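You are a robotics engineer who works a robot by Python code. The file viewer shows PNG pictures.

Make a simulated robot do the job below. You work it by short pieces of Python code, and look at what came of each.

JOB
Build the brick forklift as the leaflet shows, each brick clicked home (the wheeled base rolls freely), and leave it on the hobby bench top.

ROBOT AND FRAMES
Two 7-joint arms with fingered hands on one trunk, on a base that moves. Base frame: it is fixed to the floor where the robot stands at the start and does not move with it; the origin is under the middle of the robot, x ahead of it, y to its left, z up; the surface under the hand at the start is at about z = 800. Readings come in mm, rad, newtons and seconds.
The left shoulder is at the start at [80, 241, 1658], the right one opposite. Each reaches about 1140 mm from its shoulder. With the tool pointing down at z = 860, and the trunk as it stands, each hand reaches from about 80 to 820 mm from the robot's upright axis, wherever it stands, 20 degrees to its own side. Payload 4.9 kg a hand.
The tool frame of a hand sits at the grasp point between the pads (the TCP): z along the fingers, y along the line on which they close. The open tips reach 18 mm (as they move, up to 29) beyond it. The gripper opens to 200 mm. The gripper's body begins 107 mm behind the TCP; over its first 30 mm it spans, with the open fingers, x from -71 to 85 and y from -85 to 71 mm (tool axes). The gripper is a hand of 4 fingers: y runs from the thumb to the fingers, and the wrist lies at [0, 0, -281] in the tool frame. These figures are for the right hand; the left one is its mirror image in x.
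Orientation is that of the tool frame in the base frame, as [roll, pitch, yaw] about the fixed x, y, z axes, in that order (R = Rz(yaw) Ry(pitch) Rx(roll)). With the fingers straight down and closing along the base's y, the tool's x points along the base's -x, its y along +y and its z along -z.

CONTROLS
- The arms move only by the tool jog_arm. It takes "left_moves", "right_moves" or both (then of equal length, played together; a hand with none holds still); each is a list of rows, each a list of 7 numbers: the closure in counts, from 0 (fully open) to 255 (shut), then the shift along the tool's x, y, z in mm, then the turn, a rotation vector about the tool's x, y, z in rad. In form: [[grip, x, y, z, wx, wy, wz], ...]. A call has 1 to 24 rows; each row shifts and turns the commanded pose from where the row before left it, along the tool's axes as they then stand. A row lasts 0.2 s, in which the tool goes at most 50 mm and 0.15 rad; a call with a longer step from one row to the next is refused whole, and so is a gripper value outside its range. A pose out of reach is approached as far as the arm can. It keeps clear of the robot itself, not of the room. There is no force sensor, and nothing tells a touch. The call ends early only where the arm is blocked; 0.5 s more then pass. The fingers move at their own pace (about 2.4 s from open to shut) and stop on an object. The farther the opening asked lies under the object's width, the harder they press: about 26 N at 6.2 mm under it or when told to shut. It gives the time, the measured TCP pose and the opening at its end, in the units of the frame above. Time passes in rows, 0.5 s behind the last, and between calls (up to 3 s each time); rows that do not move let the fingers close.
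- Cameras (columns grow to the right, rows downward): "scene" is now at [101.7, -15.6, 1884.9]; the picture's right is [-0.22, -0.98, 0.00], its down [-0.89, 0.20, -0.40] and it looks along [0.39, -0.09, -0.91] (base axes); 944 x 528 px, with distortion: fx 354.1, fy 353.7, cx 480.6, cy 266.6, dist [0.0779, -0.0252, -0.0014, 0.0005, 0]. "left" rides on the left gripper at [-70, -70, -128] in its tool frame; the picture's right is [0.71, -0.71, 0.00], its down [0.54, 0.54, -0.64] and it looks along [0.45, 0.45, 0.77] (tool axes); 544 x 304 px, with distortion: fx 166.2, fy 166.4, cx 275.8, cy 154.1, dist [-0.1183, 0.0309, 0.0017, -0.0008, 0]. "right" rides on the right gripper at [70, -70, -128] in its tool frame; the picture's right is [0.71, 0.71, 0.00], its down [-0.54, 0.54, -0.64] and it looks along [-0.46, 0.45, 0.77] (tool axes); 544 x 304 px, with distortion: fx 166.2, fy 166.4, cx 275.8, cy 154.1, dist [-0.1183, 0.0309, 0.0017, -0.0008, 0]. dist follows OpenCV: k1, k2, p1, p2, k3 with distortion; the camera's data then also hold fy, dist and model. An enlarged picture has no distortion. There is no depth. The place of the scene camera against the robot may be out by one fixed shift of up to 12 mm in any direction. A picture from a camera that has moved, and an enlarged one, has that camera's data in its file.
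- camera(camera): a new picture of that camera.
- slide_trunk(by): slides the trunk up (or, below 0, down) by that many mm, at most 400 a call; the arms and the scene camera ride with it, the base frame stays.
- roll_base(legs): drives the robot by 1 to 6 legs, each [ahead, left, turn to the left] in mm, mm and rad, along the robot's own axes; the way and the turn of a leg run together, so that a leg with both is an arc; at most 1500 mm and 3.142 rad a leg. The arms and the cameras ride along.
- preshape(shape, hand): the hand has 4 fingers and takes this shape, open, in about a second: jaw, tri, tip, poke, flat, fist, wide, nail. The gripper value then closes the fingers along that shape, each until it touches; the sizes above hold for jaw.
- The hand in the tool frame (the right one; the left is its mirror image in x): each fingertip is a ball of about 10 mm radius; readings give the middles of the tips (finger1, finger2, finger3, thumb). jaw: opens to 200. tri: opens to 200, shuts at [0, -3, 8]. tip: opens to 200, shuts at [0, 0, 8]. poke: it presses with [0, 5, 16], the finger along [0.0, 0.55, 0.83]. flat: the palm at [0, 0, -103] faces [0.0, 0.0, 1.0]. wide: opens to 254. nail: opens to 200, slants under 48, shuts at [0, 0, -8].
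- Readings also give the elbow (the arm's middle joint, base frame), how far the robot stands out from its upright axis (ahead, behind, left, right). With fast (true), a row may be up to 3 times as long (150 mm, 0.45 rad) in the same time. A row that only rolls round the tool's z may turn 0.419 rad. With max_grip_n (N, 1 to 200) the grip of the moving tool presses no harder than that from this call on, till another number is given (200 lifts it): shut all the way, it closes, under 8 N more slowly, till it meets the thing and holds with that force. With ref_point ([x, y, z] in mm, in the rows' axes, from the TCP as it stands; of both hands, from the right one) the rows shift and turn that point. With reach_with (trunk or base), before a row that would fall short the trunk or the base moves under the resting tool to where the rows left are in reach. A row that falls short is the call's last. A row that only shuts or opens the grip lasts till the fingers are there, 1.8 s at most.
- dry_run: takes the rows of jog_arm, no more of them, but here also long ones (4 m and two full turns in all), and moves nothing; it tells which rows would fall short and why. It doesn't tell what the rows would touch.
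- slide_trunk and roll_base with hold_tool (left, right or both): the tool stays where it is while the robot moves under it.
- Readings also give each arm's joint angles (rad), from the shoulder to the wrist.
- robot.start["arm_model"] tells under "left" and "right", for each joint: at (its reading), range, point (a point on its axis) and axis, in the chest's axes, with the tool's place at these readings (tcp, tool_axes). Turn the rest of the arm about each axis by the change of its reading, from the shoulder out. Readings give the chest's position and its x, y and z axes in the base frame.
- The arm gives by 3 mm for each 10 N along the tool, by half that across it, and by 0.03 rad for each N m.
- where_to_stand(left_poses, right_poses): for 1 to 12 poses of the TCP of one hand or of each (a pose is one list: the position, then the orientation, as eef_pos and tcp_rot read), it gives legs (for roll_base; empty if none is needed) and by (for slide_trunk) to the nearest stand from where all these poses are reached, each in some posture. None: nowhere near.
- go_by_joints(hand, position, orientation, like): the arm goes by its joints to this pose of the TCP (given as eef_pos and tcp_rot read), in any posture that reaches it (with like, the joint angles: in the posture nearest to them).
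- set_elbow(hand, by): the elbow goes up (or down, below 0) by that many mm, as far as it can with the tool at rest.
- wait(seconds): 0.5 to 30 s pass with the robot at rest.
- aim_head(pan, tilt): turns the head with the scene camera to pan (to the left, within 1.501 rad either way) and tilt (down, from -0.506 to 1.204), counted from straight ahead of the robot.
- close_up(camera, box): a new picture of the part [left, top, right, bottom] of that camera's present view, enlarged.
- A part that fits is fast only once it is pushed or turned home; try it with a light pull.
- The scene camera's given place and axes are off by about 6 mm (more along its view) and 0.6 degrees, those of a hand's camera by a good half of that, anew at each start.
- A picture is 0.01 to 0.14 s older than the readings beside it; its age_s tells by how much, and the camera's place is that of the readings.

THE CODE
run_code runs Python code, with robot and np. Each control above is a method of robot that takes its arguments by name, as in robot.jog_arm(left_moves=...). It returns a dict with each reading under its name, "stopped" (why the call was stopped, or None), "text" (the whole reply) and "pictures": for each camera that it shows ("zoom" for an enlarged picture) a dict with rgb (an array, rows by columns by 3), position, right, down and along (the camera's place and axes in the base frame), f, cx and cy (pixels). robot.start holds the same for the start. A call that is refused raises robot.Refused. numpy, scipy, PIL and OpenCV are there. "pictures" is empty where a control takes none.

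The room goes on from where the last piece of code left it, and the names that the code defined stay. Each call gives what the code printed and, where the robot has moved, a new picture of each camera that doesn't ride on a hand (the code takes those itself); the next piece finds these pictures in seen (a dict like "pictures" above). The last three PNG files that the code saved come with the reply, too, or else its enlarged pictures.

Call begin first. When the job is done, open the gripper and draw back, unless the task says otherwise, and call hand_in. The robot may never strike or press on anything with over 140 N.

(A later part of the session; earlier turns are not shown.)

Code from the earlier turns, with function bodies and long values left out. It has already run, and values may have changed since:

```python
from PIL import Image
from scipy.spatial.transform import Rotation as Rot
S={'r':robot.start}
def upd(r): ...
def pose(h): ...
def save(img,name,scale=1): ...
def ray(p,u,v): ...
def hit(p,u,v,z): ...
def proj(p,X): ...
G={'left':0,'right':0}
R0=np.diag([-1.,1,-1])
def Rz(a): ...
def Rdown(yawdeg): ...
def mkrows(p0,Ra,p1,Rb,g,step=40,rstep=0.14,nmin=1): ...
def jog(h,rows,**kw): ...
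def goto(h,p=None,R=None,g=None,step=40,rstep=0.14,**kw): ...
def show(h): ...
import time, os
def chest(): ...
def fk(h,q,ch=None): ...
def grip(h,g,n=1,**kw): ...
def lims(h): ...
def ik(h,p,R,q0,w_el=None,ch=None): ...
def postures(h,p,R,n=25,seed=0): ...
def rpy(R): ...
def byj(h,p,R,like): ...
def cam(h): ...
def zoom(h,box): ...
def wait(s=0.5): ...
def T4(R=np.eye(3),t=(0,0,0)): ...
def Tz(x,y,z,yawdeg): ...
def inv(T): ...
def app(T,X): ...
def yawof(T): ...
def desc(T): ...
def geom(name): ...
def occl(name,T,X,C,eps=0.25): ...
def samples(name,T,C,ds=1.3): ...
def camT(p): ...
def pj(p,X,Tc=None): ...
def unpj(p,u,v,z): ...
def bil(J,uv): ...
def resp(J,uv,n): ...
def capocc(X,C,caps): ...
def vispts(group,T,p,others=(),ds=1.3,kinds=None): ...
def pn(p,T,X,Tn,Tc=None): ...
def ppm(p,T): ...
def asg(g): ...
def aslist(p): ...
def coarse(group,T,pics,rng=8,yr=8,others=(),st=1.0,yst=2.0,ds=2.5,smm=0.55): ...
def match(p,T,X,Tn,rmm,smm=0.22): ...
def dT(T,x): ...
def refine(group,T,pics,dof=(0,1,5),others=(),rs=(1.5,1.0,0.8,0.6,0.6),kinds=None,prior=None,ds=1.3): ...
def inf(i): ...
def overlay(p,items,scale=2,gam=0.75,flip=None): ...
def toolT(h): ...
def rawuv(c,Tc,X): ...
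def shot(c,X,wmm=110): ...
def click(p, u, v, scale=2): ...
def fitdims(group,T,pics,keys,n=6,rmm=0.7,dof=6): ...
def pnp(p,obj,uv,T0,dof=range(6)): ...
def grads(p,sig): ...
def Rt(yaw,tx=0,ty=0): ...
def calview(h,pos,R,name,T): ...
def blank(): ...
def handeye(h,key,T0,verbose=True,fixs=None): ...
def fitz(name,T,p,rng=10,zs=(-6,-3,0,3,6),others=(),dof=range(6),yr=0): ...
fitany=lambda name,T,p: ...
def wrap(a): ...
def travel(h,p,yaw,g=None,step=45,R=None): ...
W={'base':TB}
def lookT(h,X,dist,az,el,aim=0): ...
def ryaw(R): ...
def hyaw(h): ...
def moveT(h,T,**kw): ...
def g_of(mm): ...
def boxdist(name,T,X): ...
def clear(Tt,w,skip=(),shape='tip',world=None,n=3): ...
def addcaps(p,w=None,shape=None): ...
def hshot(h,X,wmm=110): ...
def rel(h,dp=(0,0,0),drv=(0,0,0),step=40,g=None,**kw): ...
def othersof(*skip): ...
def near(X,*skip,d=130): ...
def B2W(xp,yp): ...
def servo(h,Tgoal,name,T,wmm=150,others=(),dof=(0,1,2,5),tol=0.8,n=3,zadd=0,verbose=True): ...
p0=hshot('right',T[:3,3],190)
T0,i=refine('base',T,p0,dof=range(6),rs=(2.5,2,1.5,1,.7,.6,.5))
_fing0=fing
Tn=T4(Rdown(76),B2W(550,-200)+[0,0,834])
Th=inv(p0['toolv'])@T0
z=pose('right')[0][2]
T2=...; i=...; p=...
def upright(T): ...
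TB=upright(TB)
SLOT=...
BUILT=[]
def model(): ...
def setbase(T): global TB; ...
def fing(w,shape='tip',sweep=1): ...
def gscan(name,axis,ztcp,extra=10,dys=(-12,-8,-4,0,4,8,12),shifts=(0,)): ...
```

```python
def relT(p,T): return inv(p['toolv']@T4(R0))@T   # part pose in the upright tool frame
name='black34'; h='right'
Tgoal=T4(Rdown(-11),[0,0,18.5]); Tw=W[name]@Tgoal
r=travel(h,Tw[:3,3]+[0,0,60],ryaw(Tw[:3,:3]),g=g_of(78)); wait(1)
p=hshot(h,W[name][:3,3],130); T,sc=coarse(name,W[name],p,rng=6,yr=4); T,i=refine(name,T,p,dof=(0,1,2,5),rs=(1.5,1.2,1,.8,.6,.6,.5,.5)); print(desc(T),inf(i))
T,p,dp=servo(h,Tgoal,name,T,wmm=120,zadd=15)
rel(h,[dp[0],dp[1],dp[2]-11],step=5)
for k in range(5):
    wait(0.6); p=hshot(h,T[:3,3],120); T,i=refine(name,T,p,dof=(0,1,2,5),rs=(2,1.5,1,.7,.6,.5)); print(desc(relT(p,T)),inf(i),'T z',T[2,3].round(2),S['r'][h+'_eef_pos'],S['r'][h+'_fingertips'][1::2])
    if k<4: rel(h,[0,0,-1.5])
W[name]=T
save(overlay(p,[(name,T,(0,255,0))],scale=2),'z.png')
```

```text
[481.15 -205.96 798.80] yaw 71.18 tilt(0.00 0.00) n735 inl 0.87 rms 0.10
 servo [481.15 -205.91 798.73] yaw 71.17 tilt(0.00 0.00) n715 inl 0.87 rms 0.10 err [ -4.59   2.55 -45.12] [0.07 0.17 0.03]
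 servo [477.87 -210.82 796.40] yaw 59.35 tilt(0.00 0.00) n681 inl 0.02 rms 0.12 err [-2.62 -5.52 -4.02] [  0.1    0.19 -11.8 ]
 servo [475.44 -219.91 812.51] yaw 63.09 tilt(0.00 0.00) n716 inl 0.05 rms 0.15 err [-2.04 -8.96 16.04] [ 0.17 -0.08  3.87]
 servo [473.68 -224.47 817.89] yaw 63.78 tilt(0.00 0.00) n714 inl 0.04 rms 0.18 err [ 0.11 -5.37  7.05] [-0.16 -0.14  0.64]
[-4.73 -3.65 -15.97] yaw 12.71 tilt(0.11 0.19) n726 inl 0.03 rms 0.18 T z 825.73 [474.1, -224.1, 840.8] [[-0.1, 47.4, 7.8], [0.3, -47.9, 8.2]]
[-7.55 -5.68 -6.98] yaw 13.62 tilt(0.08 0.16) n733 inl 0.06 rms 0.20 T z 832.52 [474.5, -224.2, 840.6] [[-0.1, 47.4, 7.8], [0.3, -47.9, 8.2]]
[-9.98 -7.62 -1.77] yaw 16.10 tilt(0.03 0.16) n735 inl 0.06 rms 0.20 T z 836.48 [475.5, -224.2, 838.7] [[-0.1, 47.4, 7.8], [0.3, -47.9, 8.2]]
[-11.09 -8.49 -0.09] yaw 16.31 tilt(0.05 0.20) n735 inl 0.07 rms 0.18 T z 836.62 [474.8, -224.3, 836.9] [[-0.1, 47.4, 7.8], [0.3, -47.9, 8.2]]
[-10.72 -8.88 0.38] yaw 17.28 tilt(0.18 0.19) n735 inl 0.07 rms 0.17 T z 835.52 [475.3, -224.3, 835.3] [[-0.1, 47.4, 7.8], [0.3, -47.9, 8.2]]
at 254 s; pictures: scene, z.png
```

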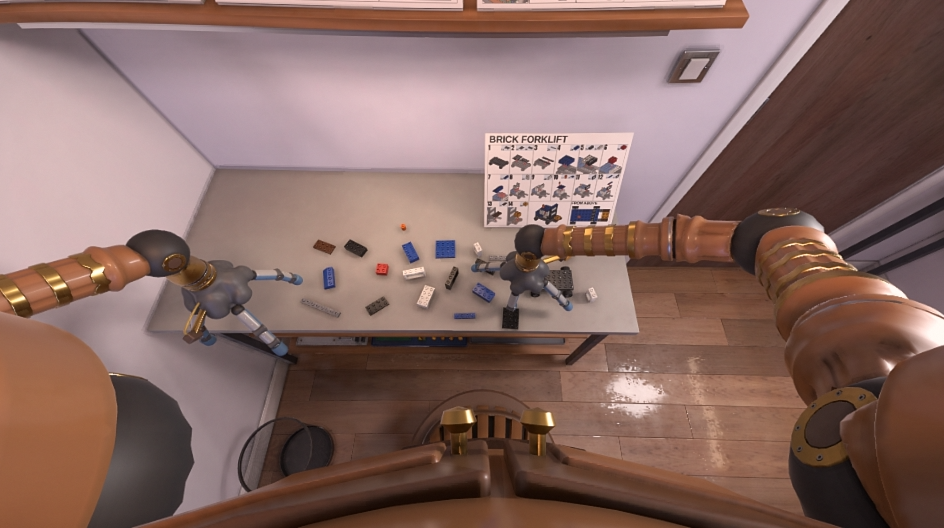

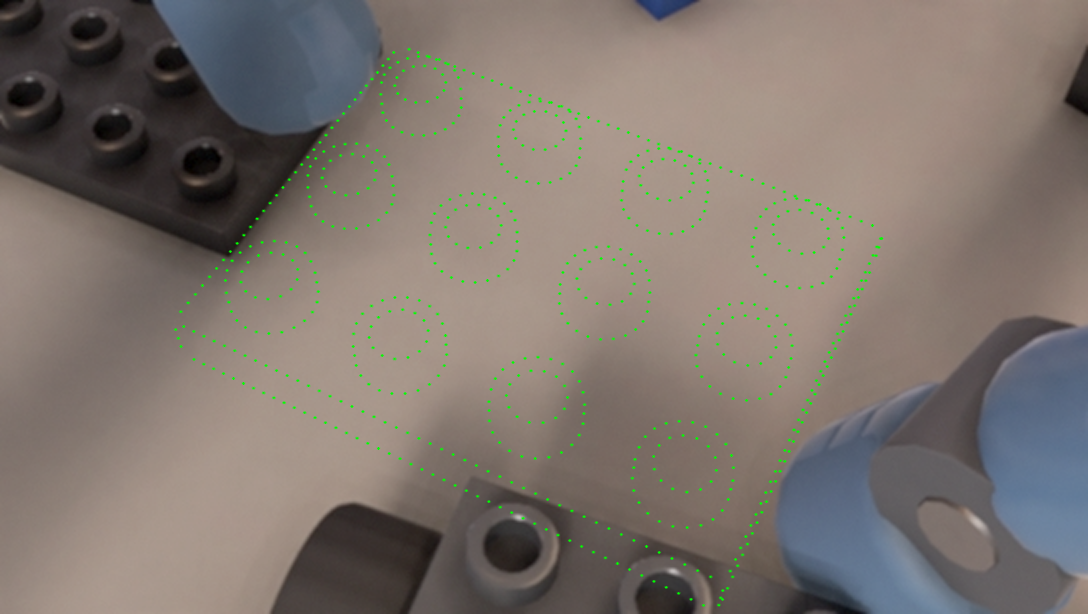

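```python
print(S['r']['right_joint angles'],S['r']['right_elbow'],S['r']['chest position'],S['r']['robot x, y, heading'])
for k in range(3):
    r=rel('right',[0,0,20],step=10); print(r['time'],r['right_eef_pos'],r['right_joint angles'],r['right_elbow'])
wait()
q=shot('scene',[470,-230,810],330)
W['black34']=Tz(481.15,-205.96,799,71.18)
save(overlay(q,[(k,T,(0,255,0)) for k,T in W.items()],scale=1),'z.png')
p=dict(cam('right')); save(p['rgb'][::-1,::-1],'y.png',2)
```

```text
[0.675, 1.005, -2.182, 1.627, 0.888, -1.096, -1.415] [266.9, -520.1, 1328.2] [5.8, 1.4, 1587.5] [-2.0, 2.9, -0.236]
254.8 [473.8, -224.9, 855.7] [0.689, 1.031, -2.173, 1.679, 0.897, -1.124, -1.401] [272.7, -530.2, 1336.6]
255.7 [473.5, -224.3, 875.3] [0.698, 1.054, -2.162, 1.724, 0.908, -1.15, -1.389] [272.8, -538.7, 1347.1]
256.5 [474.4, -224.3, 893.9] [0.705, 1.077, -2.149, 1.768, 0.922, -1.178, -1.377] [270.0, -545.1, 1354.3]
at 257 s; pictures: scene, z.png, y.png
```

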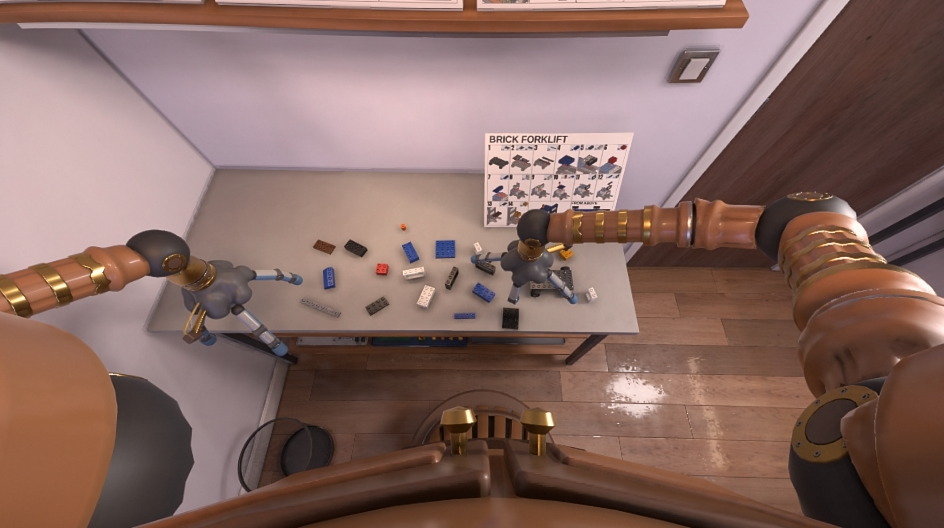

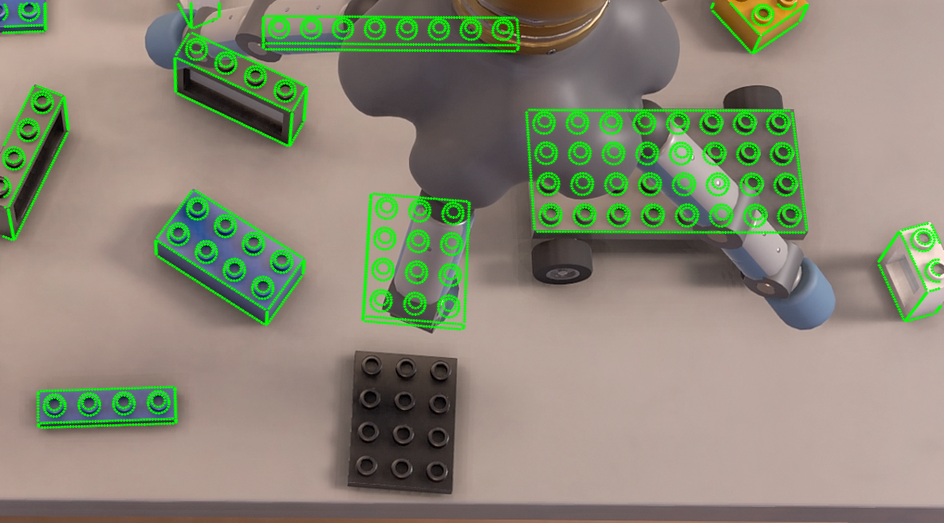

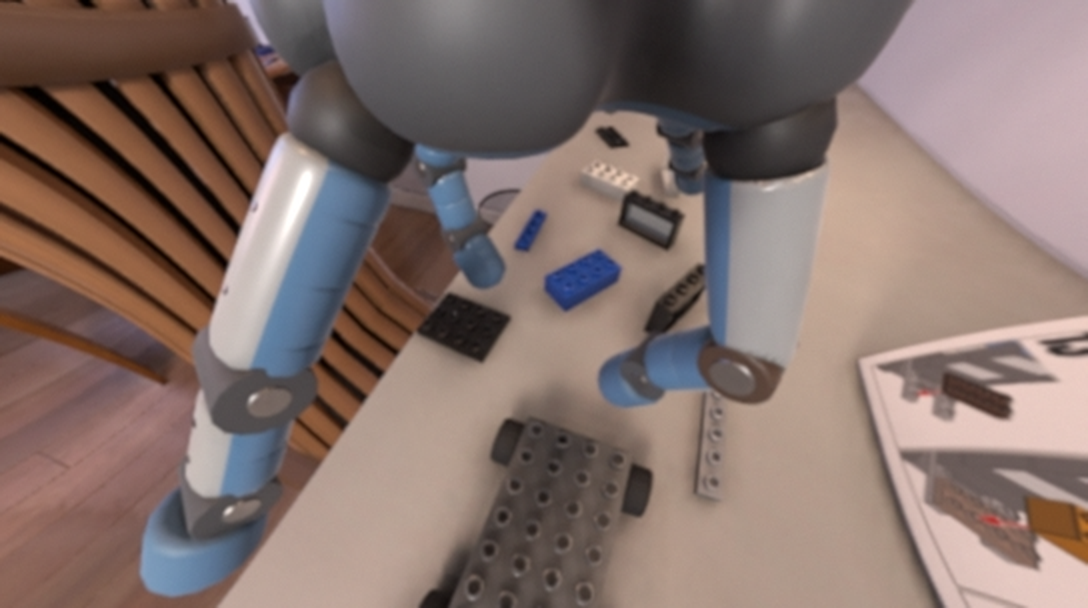

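```python
import glob
fs=sorted(glob.glob('*_zoom.png'),key=lambda s:int(s.split('_')[0]))[-11:-1]; print(fs)
ims=[np.array(Image.open(f).convert('RGB'))[::-1,::-1] for f in fs[:4]]
save(np.vstack([np.hstack(ims[:2]),np.hstack(ims[2:])]),'z.png')
print(Image.open(fs[1]).info,Image.open(fs[2]).info)
```

```text
[]
Traceback (most recent call last):
  File "code34", line 5, in <module>
    save(np.vstack([np.hstack(ims[:2]),np.hstack(ims[2:])]),'z.png')
                    ~~~~~~~~~^^^^^^^^^
ValueError: need at least one array to concatenate
at 257 s; pictures: none, as the robot has not moved
```

```python
print(os.getcwd(), sorted(os.listdir('.'))[-30:])
```

```text
/workdir/runs/start0 ['.link', '.mark', '.new', '.shown', 'a.png', 'act.py', 'b.png', 'c.png', 'left.png', 'now.json', 'pics', 'printed.txt', 'right.png', 'vis.py', 'y.png', 'z.png']
at 257 s; pictures: none, as the robot has not moved
```

```python
fs=sorted(glob.glob('pics/*_zoom.png'),key=lambda s:int(os.path.basename(s).split('_')[0]))[-11:-1]; print(fs)
ims=[np.array(Image.open(f).convert('RGB'))[::-1,::-1] for f in fs[:4]]
save(np.vstack([np.hstack(ims[:2]),np.hstack(ims[2:])]),'z.png')
```

```text
['pics/278_zoom.png', 'pics/280_zoom.png', 'pics/283_zoom.png', 'pics/286_zoom.png', 'pics/289_zoom.png', 'pics/292_zoom.png', 'pics/295_zoom.png', 'pics/298_zoom.png', 'pics/301_zoom.png', 'pics/304_zoom.png']
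at 257 s; pictures: z.png
```

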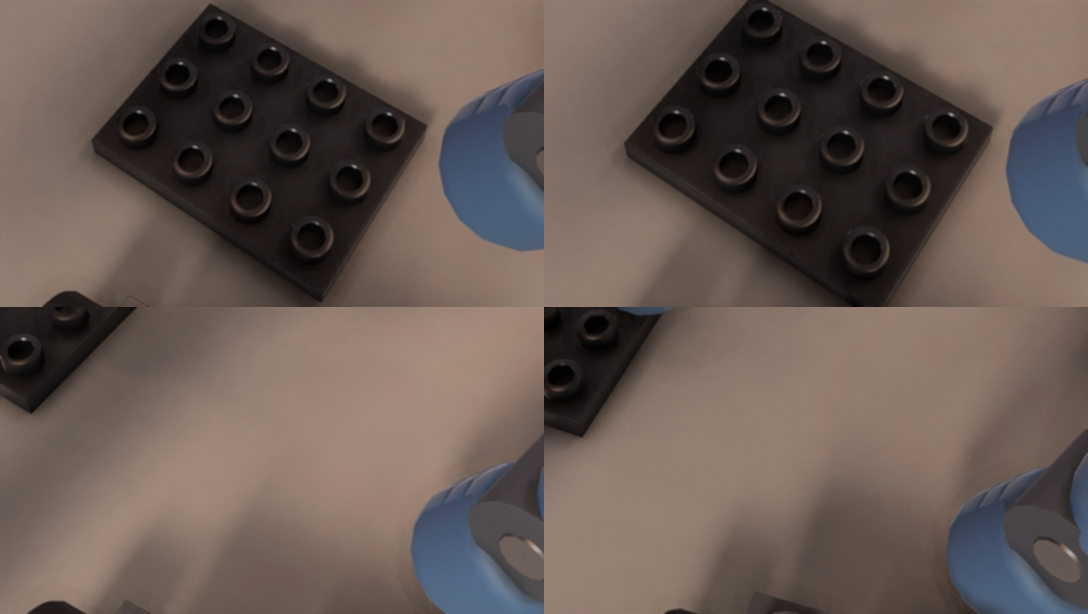

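```python
for f in fs[:5]: print(f,Image.open(f).info)
T,sc=coarse('black34',Tz(408,-186,800,72),q,rng=14,yr=6); T,i=refine('black34',T,q); print(desc(T),inf(i)); W['black34']=T
def W2B(X): return (Rz(.245)@np.asarray(X,float))
print(W2B(T[:3,3]), [W2B(unpj(q,u,v,799)) for u,v in [(0,497),(400,504),(940,512)]])
blank()
```

```text
pics/278_zoom.png {}
pics/280_zoom.png {}
pics/283_zoom.png {}
pics/286_zoom.png {}
pics/289_zoom.png {}
[404.79 -177.39 800.00] yaw 71.64 tilt(0.00 0.00) n736 inl 0.74 rms 0.16
[435.72 -73.9  800.  ] [array([400.08, 110.97, 799.  ]), array([397.87, -71.86, 799.  ]), array([ 395.56, -318.12,  799.  ])]
at 257 s; pictures: z.png
```

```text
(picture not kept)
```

```python
Tw=T4(Rdown(58),[492,-208,817]); print(clear(Tw,78))
goto('right',Tw[:3,3]+[0,0,60],Tw[:3,:3],step=10); wait()
rel('right',[0,0,-36],step=5); wait(); show('right'); z0=pose('right')[0][2]; cum=0
for k in range(14):
    rel('right',[0,0,-2]); cum+=2; r=wait(0.5)
    p=hshot('right',W['blue2'][:3,3],120) if k%1==0 else None
    T,i=refine('blue2',W['blue2'],p,dof=(0,1,2,5),rs=(3,2,1.5,1,.7,.6,.5))
    print(round(z0-cum,1),r['right_eef_pos'],r['right_fingertips'][1::2],r['right_opening'],'| tool over table by camera %.2f'%(-relT(p,T)[2,3]),inf(i))
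    if r['right_eef_pos'][2]-(z0-cum)>3: break
rel('right',[0,0,30],step=5); wait(); show('right')
save(overlay(p,[('blue2',T,(0,255,0))],scale=1),'z.png')
```

```text
[(-1.9, 'black34'), (11.9, 'base'), (16.0, 'blue2')]
right [490.6, -208.8, 841.4] [-3.14, 0.0, -2.134] open 77.3 t 260.8
839.4 [491.4, -207.8, 840.9] [[-0.1, 47.4, 7.8], [0.3, -47.9, 8.2]] 77.3 | tool over table by camera 40.74 n546 inl 0.78 rms 0.13
837.4 [491.5, -208.3, 838.2] [[-0.1, 47.4, 7.8], [0.3, -47.9, 8.2]] 77.3 | tool over table by camera 39.20 n544 inl 0.79 rms 0.13
835.4 [491.5, -207.4, 836.2] [[-0.1, 47.4, 7.8], [0.3, -47.9, 8.2]] 77.3 | tool over table by camera 36.39 n543 inl 0.77 rms 0.13
833.4 [492.3, -208.9, 834.0] [[-0.1, 47.4, 7.8], [0.3, -47.9, 8.2]] 77.3 | tool over table by camera 35.01 n543 inl 0.79 rms 0.13
831.4 [492.0, -207.9, 833.9] [[-0.1, 47.4, 7.8], [0.3, -47.9, 8.2]] 77.3 | tool over table by camera 33.36 n543 inl 0.79 rms 0.13
829.4 [492.0, -208.2, 831.3] [[-0.1, 47.4, 7.8], [0.3, -47.9, 8.2]] 77.3 | tool over table by camera 31.79 n542 inl 0.75 rms 0.13
827.4 [491.0, -207.7, 828.9] [[-0.1, 47.4, 7.8], [0.3, -47.9, 8.2]] 77.3 | tool over table by camera 29.06 n541 inl 0.77 rms 0.13
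825.4 [490.6, -208.2, 827.0] [[-0.1, 47.4, 7.8], [0.3, -47.9, 8.2]] 77.3 | tool over table by camera 26.28 n540 inl 0.77 rms 0.13
823.4 [491.2, -208.5, 824.0] [[-0.1, 47.4, 7.8], [0.3, -47.9, 8.2]] 77.3 | tool over table by camera 24.63 n540 inl 0.78 rms 0.13
821.4 [490.4, -207.6, 824.0] [[-0.1, 47.4, 7.8], [0.3, -47.9, 8.2]] 77.3 | tool over table by camera 23.08 n538 inl 0.78 rms 0.13
819.4 [492.5, -208.2, 820.0] [[-0.1, 47.4, 7.8], [0.3, -47.9, 8.2]] 77.3 | tool over table by camera 21.73 n540 inl 0.56 rms 0.14
817.4 [490.9, -208.3, 819.7] [[-0.1, 47.4, 7.8], [0.3, -47.9, 8.2]] 77.0 | tool over table by camera 19.68 n539 inl 0.77 rms 0.13
815.4 [491.0, -208.3, 819.6] [[-0.1, 47.4, 7.8], [0.3, -47.9, 8.2]] 76.4 | tool over table by camera 19.84 n539 inl 0.77 rms 0.13
right [492.1, -207.7, 848.2] [-3.14, 0.0, -2.134] open 77.1 t 275.9
at 276 s; pictures: scene, z.png
```

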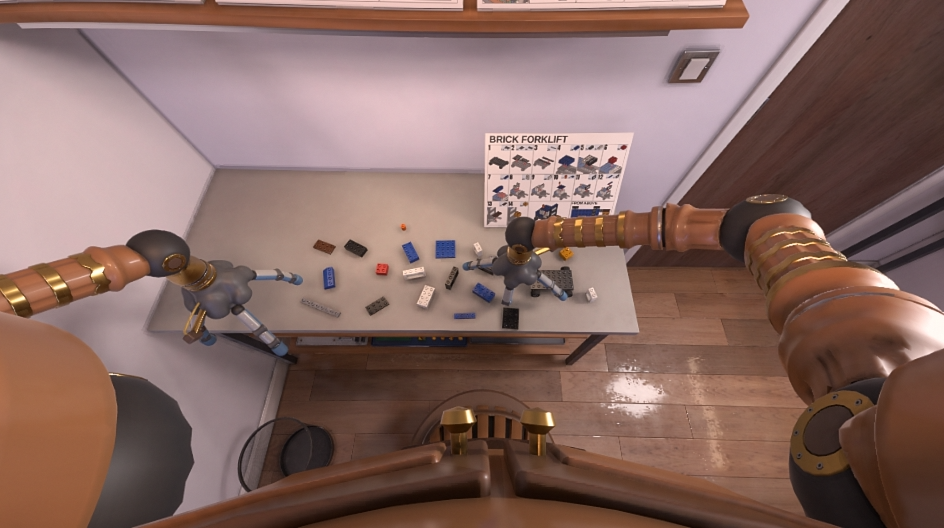

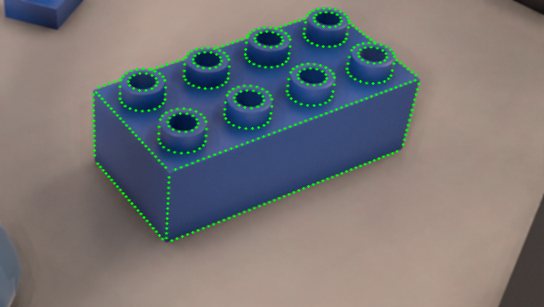

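```python
Tw=T4(Rdown(55),[503,-211,820]); c=clear(Tw,78); print(c)
assert c[0][0]>5
goto('right',Tw[:3,3]+[0,0,58],Tw[:3,:3],step=10); wait(); show('right')
for zend,step in [(834,15),(829,15),(825,15)]:
    z=pose('right')[0][2]; t0=S['r']['time']
    r=rel('right',[0,0,zend-z],step=step); print(zend,round(r['time']-t0,1),r['right_eef_pos'],r['right_opening'],r['right_fingertips'][1::2]); r=wait(0.6); print('   ',r['right_eef_pos'],r['right_opening'])
    rel('right',[0,0,45],step=15); wait(0.6); show('right')
q=shot('scene',[470,-230,810],330); save(overlay(q,[(k,T,(0,255,0)) for k,T in W.items()],scale=1),'z.png')
```

```text
[(8.7, 'bwin2'), (8.8, 'black34'), (11.4, 'base')]
right [503.1, -210.7, 875.1] [3.141, 0.001, -2.178] open 77.1 t 277.5
834 1.1 [500.8, -210.8, 835.3] 77.1 [[-0.7, 49.3, 8.1], [0.3, -47.9, 8.2]]
    [500.7, -210.7, 835.4] 77.1
right [503.3, -211.3, 881.4] [3.141, 0.001, -2.178] open 77.1 t 280.7
829 1.3 [502.6, -209.8, 826.8] 77.1 [[-0.7, 49.3, 8.1], [0.3, -47.9, 8.2]]
    [502.6, -209.9, 826.9] 77.1
right [500.7, -211.6, 872.2] [3.141, 0.001, -2.178] open 77.1 t 284.1
825 1.2 [502.2, -211.5, 825.5] 77.1 [[-0.7, 49.3, 8.1], [0.3, -47.9, 8.2]]
    [502.3, -211.7, 825.6] 77.1
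right [502.6, -211.7, 868.4] [3.141, 0.001, -2.178] open 77.1 t 287.6
at 288 s; pictures: scene, z.png
```

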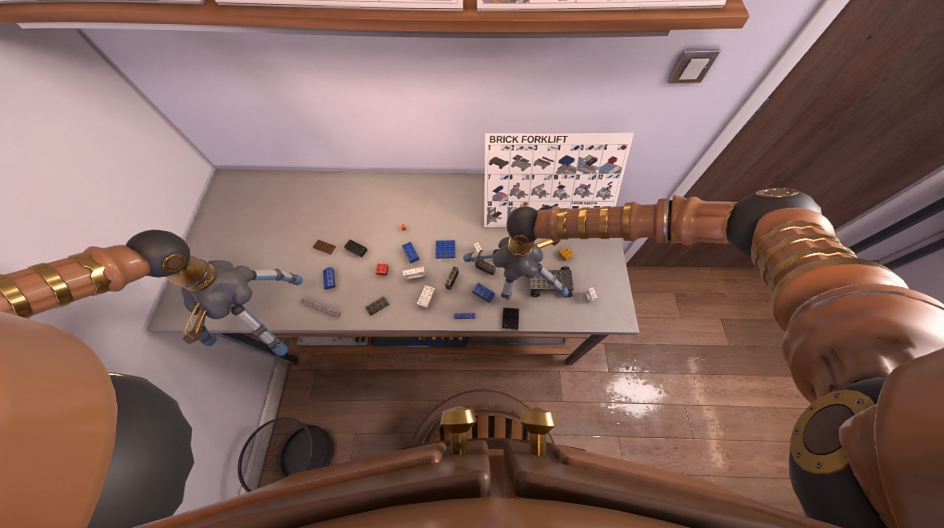

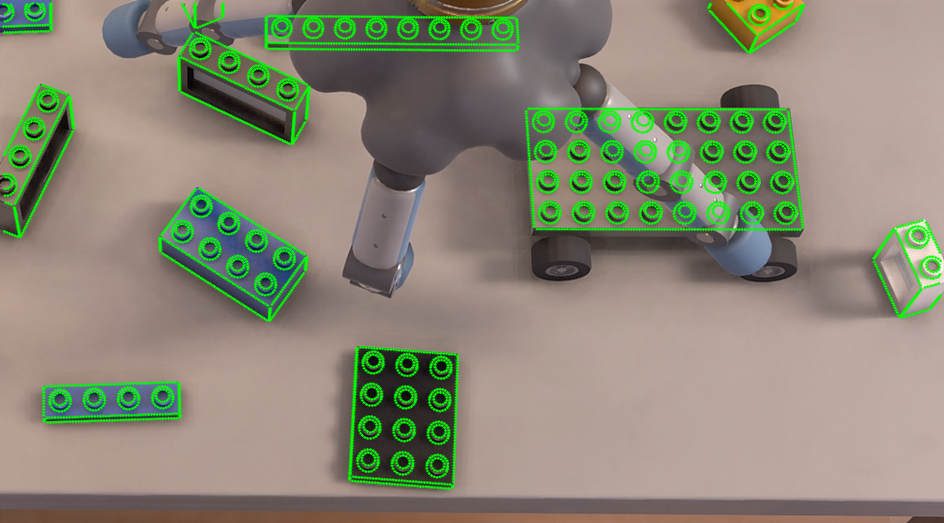

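```python
fl=[f for f in sorted(os.listdir('pics')) if f[:3] in('278','279','280','281','282','283','284','285','286')]; print(fl)
for f in fl:
    if not f.endswith('.png'): print(f,open('pics/'+f,errors='ignore').read()[:600])
    else:
        im=Image.open('pics/'+f); im.load(); print(f,im.info,getattr(im,'text',None))
```

```text
['278_zoom.json', '278_zoom.png', '280_zoom.json', '280_zoom.png', '283_zoom.json', '283_zoom.png', '286_zoom.json', '286_zoom.png']
278_zoom.json {"position": [511.9, -303.0, 1006.0], "right": [-0.9653, -0.2612, -0.0027], "down": [-0.2021, 0.7401, 0.6414], "along": [-0.1656, 0.6198, -0.7672], "f": 966.7, "cx": 285.4, "cy": 377.5, "age_s": 0.026}
278_zoom.png {} {}
280_zoom.json {"position": [511.9, -303.0, 1006.1], "right": [-0.9653, -0.2613, -0.0027], "down": [-0.2021, 0.7402, 0.6414], "along": [-0.1656, 0.6197, -0.7673], "f": 1063.3, "cx": 280.5, "cy": 395.5, "age_s": 0.027}
280_zoom.png {} {}
283_zoom.json {"position": [506.6, -299.8, 962.7], "right": [-0.9652, -0.2615, -0.0031], "down": [-0.2026, 0.7402, 0.6411], "along": [-0.1653, 0.6194, -0.7675], "f": 883.7, "cx": 298.1, "cy": 279.5, "age_s": 0.02}
283_zoom.png {} {}
286_zoom.json {"position": [484.1, -308.7, 958.8], "right": [-0.9984, -0.0565, 0.0015], "down": [-0.0424, 0.7666, 0.6406], "along": [-0.0373, 0.6396, -0.7678], "f": 865.3, "cx": 303.3, "cy": 271.7, "age_s": 0.032}
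286_zoom.png {} {}
at 288 s; pictures: none, as the robot has not moved
```

```python
class Bad(Exception): pass
def locate(h,name,T,wmm=120,dof=(0,1,2,5),others=(),mininl=0.5,p=None):
    if p is None: p=hshot(h,app(T,[0,0,geom(name)['h']/2]) if isinstance(name,str) else T[:3,3],wmm)
    T1,i=refine(name,T,p,dof=dof,others=others,rs=(2.5,2,1.5,1,.7,.6,.5))
    if i['inl']<0.68:
        T2,sc=coarse(name,T,p,rng=6,yr=4,others=others); T2,i2=refine(name,T2,p,dof=dof,others=others,rs=(1.5,1.2,1,.8,.6,.5,.5))
        if i2['inl']>i['inl']: T1,i=T2,i2
    S['last']=(p,name,T1)
    if i['inl']<mininl or np.linalg.norm(T1[:3,3]-T[:3,3])>9:
        save(overlay(p,[(name,T1,(255,0,0))],scale=2),'z.png'); raise Bad('bad fit %s %s'%(desc(T1),inf(i)))
    return T1,i,p
def servo(h,Tgoal,name,T,wmm=120,others=(),dof=(0,1,2,5),tol=0.8,n=3,zadd=0,verbose=True):
    for k in range(n+1):
        wait(0.5); T,i,p=locate(h,name,T,wmm,dof,others)
        Tw=T@Tgoal; Tw[2,3]+=zadd; dp=Tw[:3,3]-p['toolv'][:3,3]; drv=Rot.from_matrix(Tw[:3,:3]@p['toolv'][:3,:3].T).as_rotvec()
        if verbose: print(' servo',desc(T),inf(i),'err',dp,np.degrees(drv))
        if (np.abs(dp).max()<tol and np.abs(drv).max()<0.012) or k==n: break
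        rel(h,dp,drv,step=12)
    return T,p,dp
gscan('black34','y',20.3,extra=14,dys=(-8,-4,0,4,8)); gscan('black34','x',20.3,dys=(0,))
blank()
```

```text
black34 y shift 0 dyaw -8 yaw 64 [(7.6, 'blue14'), (37.1, 'base'), (41.1, 'blue2')]
black34 y shift 0 dyaw -4 yaw 68 [(1.1, 'blue14'), (41.4, 'base'), (43.3, 'blue2')]
black34 y shift 0 dyaw 0 yaw 72 [(-1.1, 'blue14'), (38.9, 'blue2'), (45.8, 'base')]
black34 y shift 0 dyaw 4 yaw 76 [(-1.0, 'blue14'), (34.5, 'blue2'), (50.1, 'base')]
black34 y shift 0 dyaw 8 yaw 80 [(3.0, 'blue14'), (30.2, 'blue2'), (47.7, 'base')]
black34 x shift 0 dyaw 0 yaw 162 [(33.0, 'blue2'), (38.1, 'base'), (42.0, 'blue14')]
at 288 s; pictures: z.png
```

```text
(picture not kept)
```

```python
name='black34'; h='right'
Tgoal=T4(Rdown(-7),[0,0,20.6]); Tw=W[name]@Tgoal
r=travel(h,Tw[:3,3]+[0,0,55],ryaw(Tw[:3,:3]),g=g_of(80),step=20); wait(1)
T,p,dp=servo(h,Tgoal,name,W[name],zadd=18,tol=1.0)
rel(h,[dp[0],dp[1],dp[2]-14],step=5)
T,p,dp=servo(h,Tgoal,name,T,zadd=4,tol=1.0,n=1)
rel(h,[dp[0],dp[1],dp[2]-4],step=3); wait()
T,i,p=locate(h,name,T); print(desc(relT(p,T)),inf(i)); W[name]=T
save(overlay(p,[(name,T,(0,255,0))],scale=1),'z.png')
```

```text
servo [403.86 -177.54 798.19] yaw 71.93 tilt(0.00 0.00) n713 inl 0.90 rms 0.10 err [ -3.01  -0.87 -39.87] [-0.02 -0.14  0.58]
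 servo [403.80 -177.70 798.43] yaw 71.87 tilt(0.00 0.00) n723 inl 0.81 rms 0.11 err [ 0.88 -0.08  0.94] [ 0.11 -0.22  0.1 ]
 servo [403.22 -178.42 799.07] yaw 71.97 tilt(0.00 0.00) n730 inl 0.83 rms 0.12 err [ 0.35 -0.2  -0.21] [ 0.05 -0.19  0.14]
[-0.72 0.17 -20.69] yaw 7.17 tilt(-0.07 0.13) n728 inl 0.82 rms 0.12
at 295 s; pictures: scene, z.png
```

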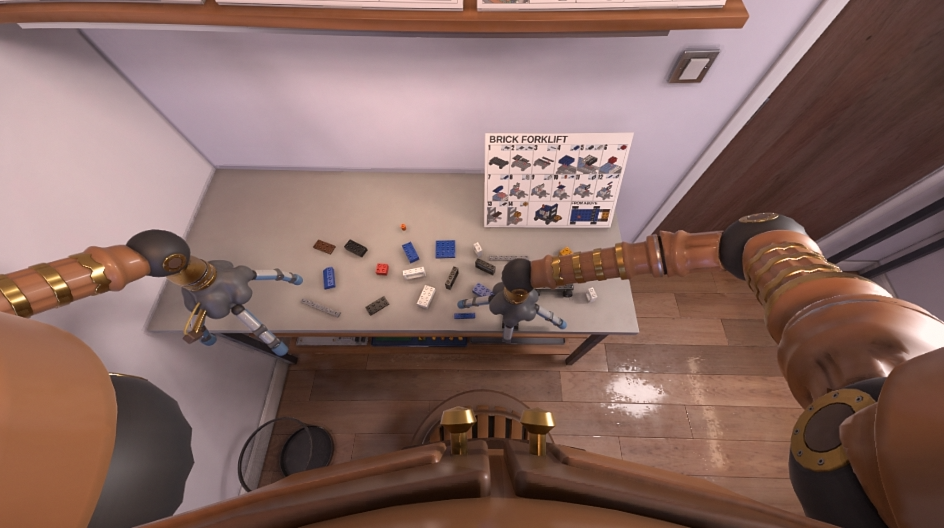

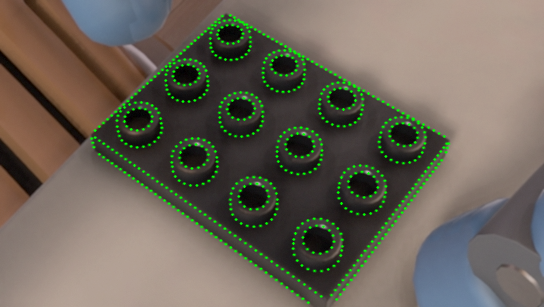

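```python
r=grip(h,g_of(48),3,max_grip_n=4); r=wait(1); show(h); print(r[h+'_fingertips'])
T,i,p=locate(h,name,T,dof=range(6)); print(desc(relT(p,T)),inf(i)); Th=inv(p['toolv'])@T
rel(h,[0,0,6],step=3); wait()
T,i,p=locate(h,name,toolT(h)@Th,dof=range(6)); print(desc(relT(p,T)),inf(i),desc(T)); show(h); print(S['r'][h+'_fingertips'])
save(overlay(p,[(name,T,(0,255,0))],scale=2),'z.png')
```

```text
right [403.3, -178.1, 822.1] [3.138, -0.001, -2.009] open 52.2 t 297.5
[[127.4, 0.4, 0.8], [-0.3, 34.8, 7.8], [-125.3, -0.1, 1.1], [0.1, -35.5, 8.3]]
[-0.76 -0.21 -22.33] yaw 7.25 tilt(0.12 0.25) n627 inl 0.81 rms 0.12
[-0.29 -2.53 -25.24] yaw 6.98 tilt(0.74 -4.30) n576 inl 0.76 rms 0.12 [406.24 -179.35 801.65] yaw 71.85 tilt(4.31 -1.09)
right [403.4, -177.3, 827.4] [3.139, -0.003, -2.01] open 49.3 t 298.9
[[127.4, 0.4, 0.8], [-0.3, 32.2, 6.7], [-125.3, -0.1, 1.1], [-0.1, -30.9, 7.2]]
at 299 s; pictures: scene, z.png
```

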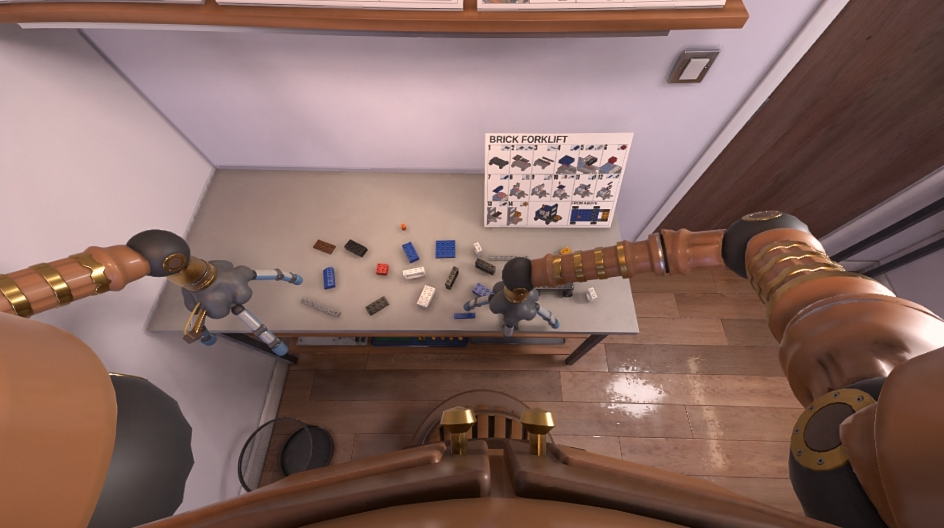

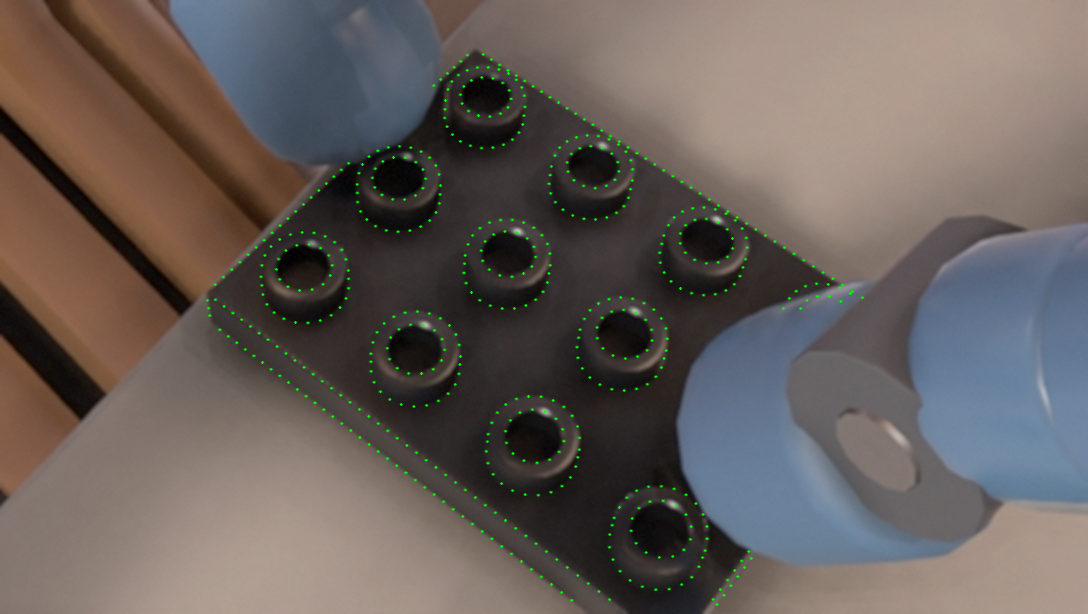

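```python
rel(h,[0,0,-4],step=2); wait()
T,i,p=locate(h,name,T,dof=range(6)); print(desc(relT(p,T)),inf(i),desc(T))
grip(h,g_of(76),3); wait(1)
rel(h,[0,0,40],step=8); wait()
T,i,p=locate(h,name,upright(W[name])); print(desc(T),inf(i),W2B(T[:3,3])); W[name]=T
rel(h,[0,0,40],step=15)
upd(robot.preshape(shape='nail',hand=h)); G[h]=0
for mm in [80,72,64,56,52,48,44,40,30,24]:
    grip(h,g_of(mm),2); r=wait(1); print(mm,r[h+'_opening'],r[h+'_fingertips'])
save(overlay(p,[(name,T,(0,255,0))],scale=1),'z.png')
```

```text
[-0.35 -1.28 -24.79] yaw 7.02 tilt(0.54 -2.07) n608 inl 0.74 rms 0.12 [405.29 -179.53 799.50] yaw 71.75 tilt(1.90 -0.05)
[404.86 -178.75 799.02] yaw 71.59 tilt(0.00 0.00) n682 inl 0.88 rms 0.11 [436.13 -75.21 799.02]
80 80.2 [[146.5, -0.4, -12.4], [-0.1, 49.0, 8.4], [-145.4, 0.0, -12.4], [0.5, -49.6, 9.1]]
72 71.6 [[146.0, -0.1, -13.3], [0.3, 46.0, 7.6], [-143.2, 0.3, -10.3], [0.0, -45.9, 8.2]]
64 64.6 [[146.1, 0.1, -12.7], [0.1, 42.3, 3.3], [-143.9, 0.5, -11.0], [-0.3, -41.1, 3.7]]
56 55.7 [[145.9, -0.1, -13.0], [-0.6, 37.2, -2.2], [-145.3, 0.3, -13.2], [0.1, -38.0, -2.3]]
52 52.1 [[146.2, 0.0, -13.8], [-0.2, 36.3, -5.0], [-146.4, -1.2, -12.7], [-0.3, -35.7, -5.7]]
48 47.7 [[146.0, -0.3, -13.2], [-0.3, 32.5, -7.5], [-144.4, -0.4, -11.4], [-0.1, -33.3, -7.0]]
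44 43.5 [[146.2, 0.0, -12.8], [-0.6, 30.5, -7.7], [-146.2, 0.3, -12.3], [0.0, -32.1, -8.2]]
40 39.4 [[142.7, 0.4, -10.7], [-0.1, 29.7, -8.3], [-146.2, 0.3, -12.3], [0.1, -30.1, -8.0]]
30 29.9 [[146.3, -0.8, -13.8], [-0.3, 23.7, -7.8], [-145.7, -0.4, -13.3], [0.4, -24.0, -8.2]]
24 24.2 [[146.2, 0.0, -13.0], [0.9, 21.4, -8.7], [-145.4, 0.6, -12.5], [0.6, -22.0, -7.8]]
at 330 s; pictures: scene, z.png
```

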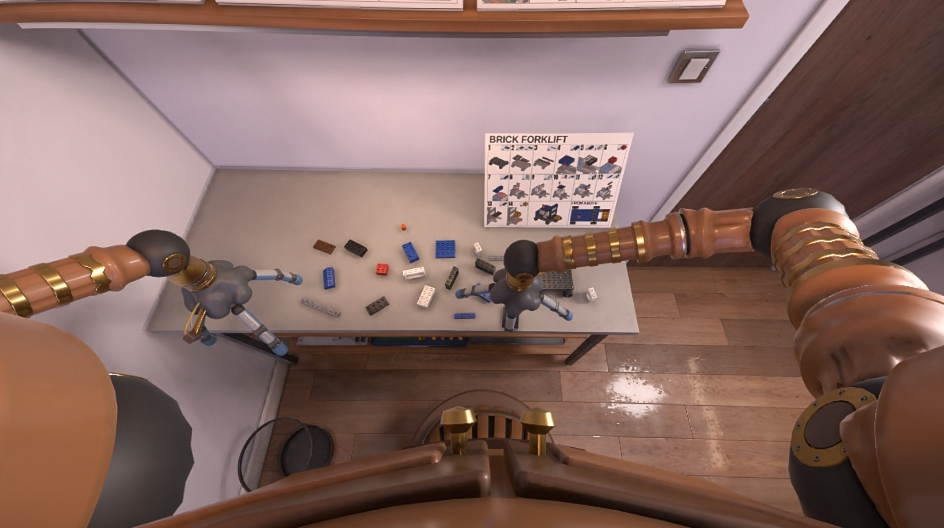

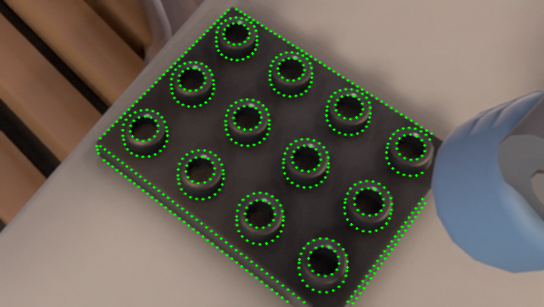

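```python
def nailz(w): return float(np.interp(w,[0,46,48,52,56,64,72,300],[-8.2,-8,-7.5,-5.2,-2.3,3.5,8,8]))
def _fing0(w,shape='tip'):
    o=[]; a=0 if shape!='nail' else (8-nailz(w))/16
    c0=np.array([(11,8,12),(18,0,13),(26,-8,13),(31,-15,12),(38,-28,11),(45,-42,12),(52,-58,15)],float)
    c1=np.array([(11,-8,12.5),(20,-11,13),(28,-15,12),(35,-19,12),(44,-32,11),(52,-46,12),(58,-60,15)],float)
    ch=[(w/2+y,z,r) for y,z,r in c0*(1-a)+c1*a]+[(min(w/2+52,80),-86,15),(55,-115,18)]
    for s in(1,-1):
        o+=[(np.array([0,s*y,z],float),r) for y,z,r in ch]
        o+=[(np.array([s*y,0,z],float),r) for y,z,r in [(144,-11,13),(136,-7,11),(138,-25,13),(128,-45,12),(112,-68,14),(85,-95,15),(58,-120,18)]]
    return o
Tgoal=T4(Rdown(-90),[0,0,7.5]); Tw=W[name]@Tgoal; c=clear(Tw,56,[name],shape='nail'); print(c); assert c[0][0]>4
r=travel(h,Tw[:3,3]+[0,0,90],ryaw(Tw[:3,:3]),g=g_of(54),step=20); wait(1); print(r[h+'_joint angles'])
T,p,dp=servo(h,Tgoal,name,W[name],zadd=20,tol=0.8)
rel(h,[dp[0],dp[1],dp[2]-13],step=5)
T,p,dp=servo(h,Tgoal,name,T,zadd=7,tol=0.7,n=2)
def touchdown(h,name,T,step=2,n=8,lag=2.0):
    wait(0.5); T,i,p=locate(h,name,T); z0=-relT(p,T)[2,3]
    for k in range(1,n+1):
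        rel(h,[0,0,-step]); r=wait(0.5); T,i,p=locate(h,name,T); z=-relT(p,T)[2,3]
        print('  down',round(z0-k*step,1),desc(relT(p,T)),inf(i),r[h+'_opening'],r[h+'_eef_pos'][2])
        if z-(z0-k*step)>lag: break
    return T,p
T,p=touchdown(h,name,T); print(S['r'][h+'_fingertips'])
save(overlay(p,[(name,T,(0,255,0))],scale=2),'z.png')
```

```text
[(31.7, 'blue2'), (36.5, 'blue14'), (36.6, 'base')]
[0.979, 0.738, -2.108, 1.918, 0.614, -1.491, -0.276]
Traceback (most recent call last):
  File "code45", line 14, in <module>
    T,p,dp=servo(h,Tgoal,name,W[name],zadd=20,tol=0.8)
           ~~~~~^^^^^^^^^^^^^^^^^^^^^^^^^^^^^^^^^^^^^^
  File "code41", line 15, in servo
    wait(0.5); T,i,p=locate(h,name,T,wmm,dof,others)
                     ~~~~~~^^^^^^^^^^^^^^^^^^^^^^^^^
  File "code41", line 11, in locate
    save(overlay(p,[(name,T1,(255,0,0))],scale=2),'z.png'); raise Bad('bad fit %s %s'%(desc(T1),inf(i)))
                                                            ^^^^^^^^^^^^^^^^^^^^^^^^^^^^^^^^^^^^^^^^^^^^
Bad: bad fit [405.07 -179.26 796.92] yaw 71.87 tilt(0.00 0.00) n708 inl 0.45 rms 0.17
at 334 s; pictures: scene, z.png
```

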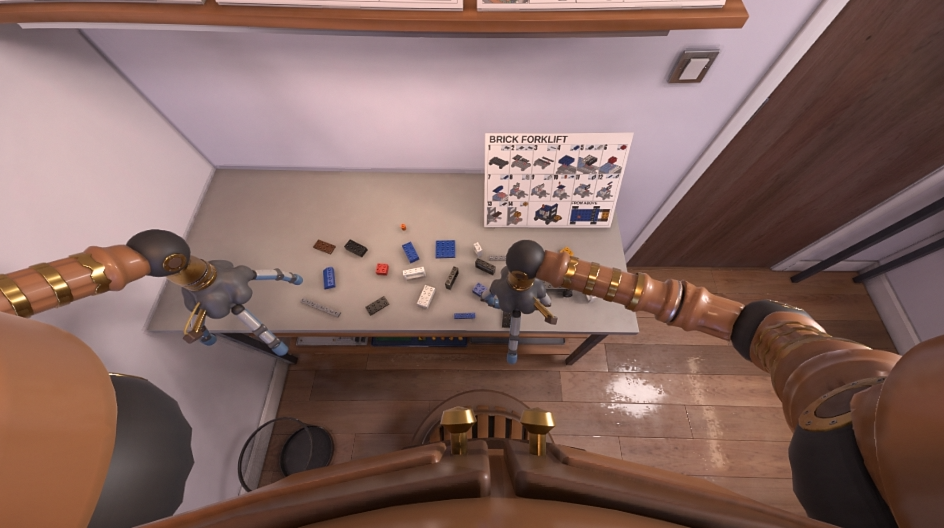

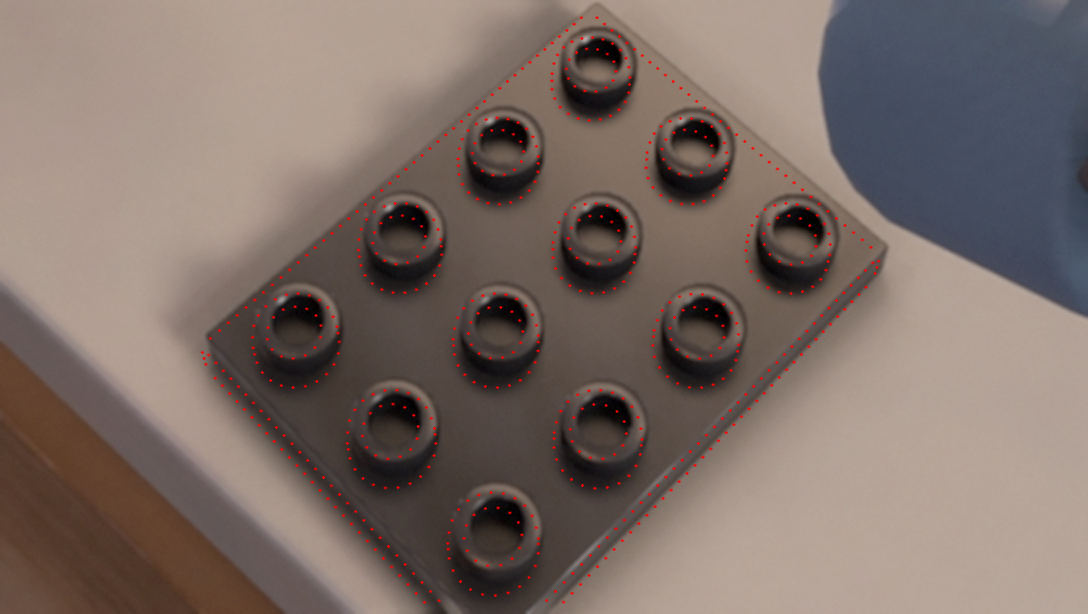

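```python
def mfit(name,T,p,dof=(0,1,2,5),others=(),good=0.74,wide=True):
    p0=aslist(p)[0]
    T1,i=refine(name,T,p,dof=dof,others=others,rs=(2.5,2,1.5,1,.7,.6,.5)); best=(i['inl'],T1,i)
    if i['inl']<good:
        Rc=camT(p0)[:3,:3]; starts=[]
        for B in (T1,T):
            for d in [(0,0),(0,1.3),(0,-1.3),(1.3,0),(-1.3,0),(0,2.6),(0,-2.6)]:
                T2=B.copy(); v=Rc[:,0]*d[0]+Rc[:,1]*d[1]
                if 2 not in dof: 
                    al=Rc[:,2]; v=v-al*v[2]/al[2] if abs(al[2])>0.3 else v*[1,1,0]
                T2[:3,3]+=v; starts.append(T2)
        if wide: starts.insert(3,coarse(name,T,p,rng=6,yr=4,others=others,smm=0.35)[0])
        for T2 in starts:
            T2,i2=refine(name,T2,p,dof=dof,others=others,rs=(1.0,.8,.6,.5,.5))
            if i2['inl']>best[0]: best=(i2['inl'],T2,i2)
            if best[0]>=good: break
        T2,i2=refine(name,best[1],p,dof=dof,others=others,rs=(.6,.5,.5))
        if i2['inl']>best[0]-0.01: best=(i2['inl'],T2,i2)
    return best[1],best[2]
def locate(h,name,T,wmm=120,dof=(0,1,2,5),others=(),mininl=0.55,p=None,aim=None):
    if p is None: p=hshot(h,aim if aim is not None else app(T,[0,0,geom(name)['h']/2]) if isinstance(name,str) else T[:3,3],wmm)
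    T1,i=mfit(name,T,p,dof,others)
    S['last']=(p,name,T1)
    if i['inl']<mininl or np.linalg.norm(T1[:3,3]-T[:3,3])>9:
        save(overlay(p,[(name,T1,(255,0,0))],scale=2),'z.png'); raise Bad('bad fit %s %s'%(desc(T1),inf(i)))
    return T1,i,p
def touchdown(h,name,T,step=2,n=8,lag=2.0):
    wait(0.5); T,i,p=locate(h,name,T); z0=-relT(p,T)[2,3]
    for k in range(1,n+1):
        rel(h,[0,0,-step]); r=wait(0.5); T,i,p=locate(h,name,T); z=-relT(p,T)[2,3]
        print('  down',round(z0-k*step,1),desc(relT(p,T)),inf(i),r[h+'_opening'],r[h+'_eef_pos'][2])
        if z-(z0-k*step)>lag: break
    return T,p
T,p,dp=servo(h,Tgoal,name,W[name],zadd=20,tol=0.8)
rel(h,[dp[0],dp[1],dp[2]-13],step=5)
T,p,dp=servo(h,Tgoal,name,T,zadd=7,tol=0.7,n=2)
T,p=touchdown(h,name,T); print(S['r'][h+'_fingertips'])
save(overlay(p,[(name,T,(0,255,0))],scale=2),'z.png')
```

```text
servo [405.60 -179.82 799.29] yaw 71.63 tilt(0.00 0.00) n710 inl 0.76 rms 0.12 err [ -1.67   1.71 -69.95] [-0.03  0.11 -0.21]
 servo [405.57 -178.74 800.39] yaw 71.59 tilt(0.00 0.00) n636 inl 0.75 rms 0.12 err [0.98 0.04 0.25] [-0.07  0.22 -0.28]
 servo [406.73 -179.06 799.82] yaw 71.48 tilt(0.00 0.00) n630 inl 0.74 rms 0.12 err [ 0.3   0.27 -0.33] [-0.17 -0.34  0.24]
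 servo [405.40 -178.35 800.32] yaw 71.51 tilt(0.00 0.00) n664 inl 0.76 rms 0.12 err [ 0.09 -0.58  1.09] [-0.28 -0.28  0.19]
 servo [405.81 -179.38 797.76] yaw 71.44 tilt(0.00 0.00) n667 inl 0.75 rms 0.12 err [-0.52 -0.48  0.11] [-0.11  0.28  0.21]
  down 12.3 [-0.23 -0.41 -12.56] yaw 90.18 tilt(0.11 0.19) n679 inl 0.75 rms 0.12 52.4 811.9
  down 10.3 [0.07 -0.58 -10.77] yaw 90.19 tilt(0.07 0.05) n675 inl 0.73 rms 0.12 52.4 811.1
  down 8.3 [0.19 -0.44 -9.23] yaw 90.21 tilt(0.09 -0.07) n682 inl 0.76 rms 0.12 52.4 808.8
  down 6.3 [0.26 -0.43 -6.98] yaw 90.20 tilt(0.09 0.08) n696 inl 0.76 rms 0.11 53.9 807.1
  down 4.3 [0.23 -0.60 -6.86] yaw 90.26 tilt(0.20 -0.23) n697 inl 0.74 rms 0.12 53.7 807.0
[[146.2, 0.0, -13.0], [-0.1, 35.7, -4.0], [-145.4, 0.6, -12.5], [-0.4, -35.9, -3.8]]
at 345 s; pictures: scene, z.png
```

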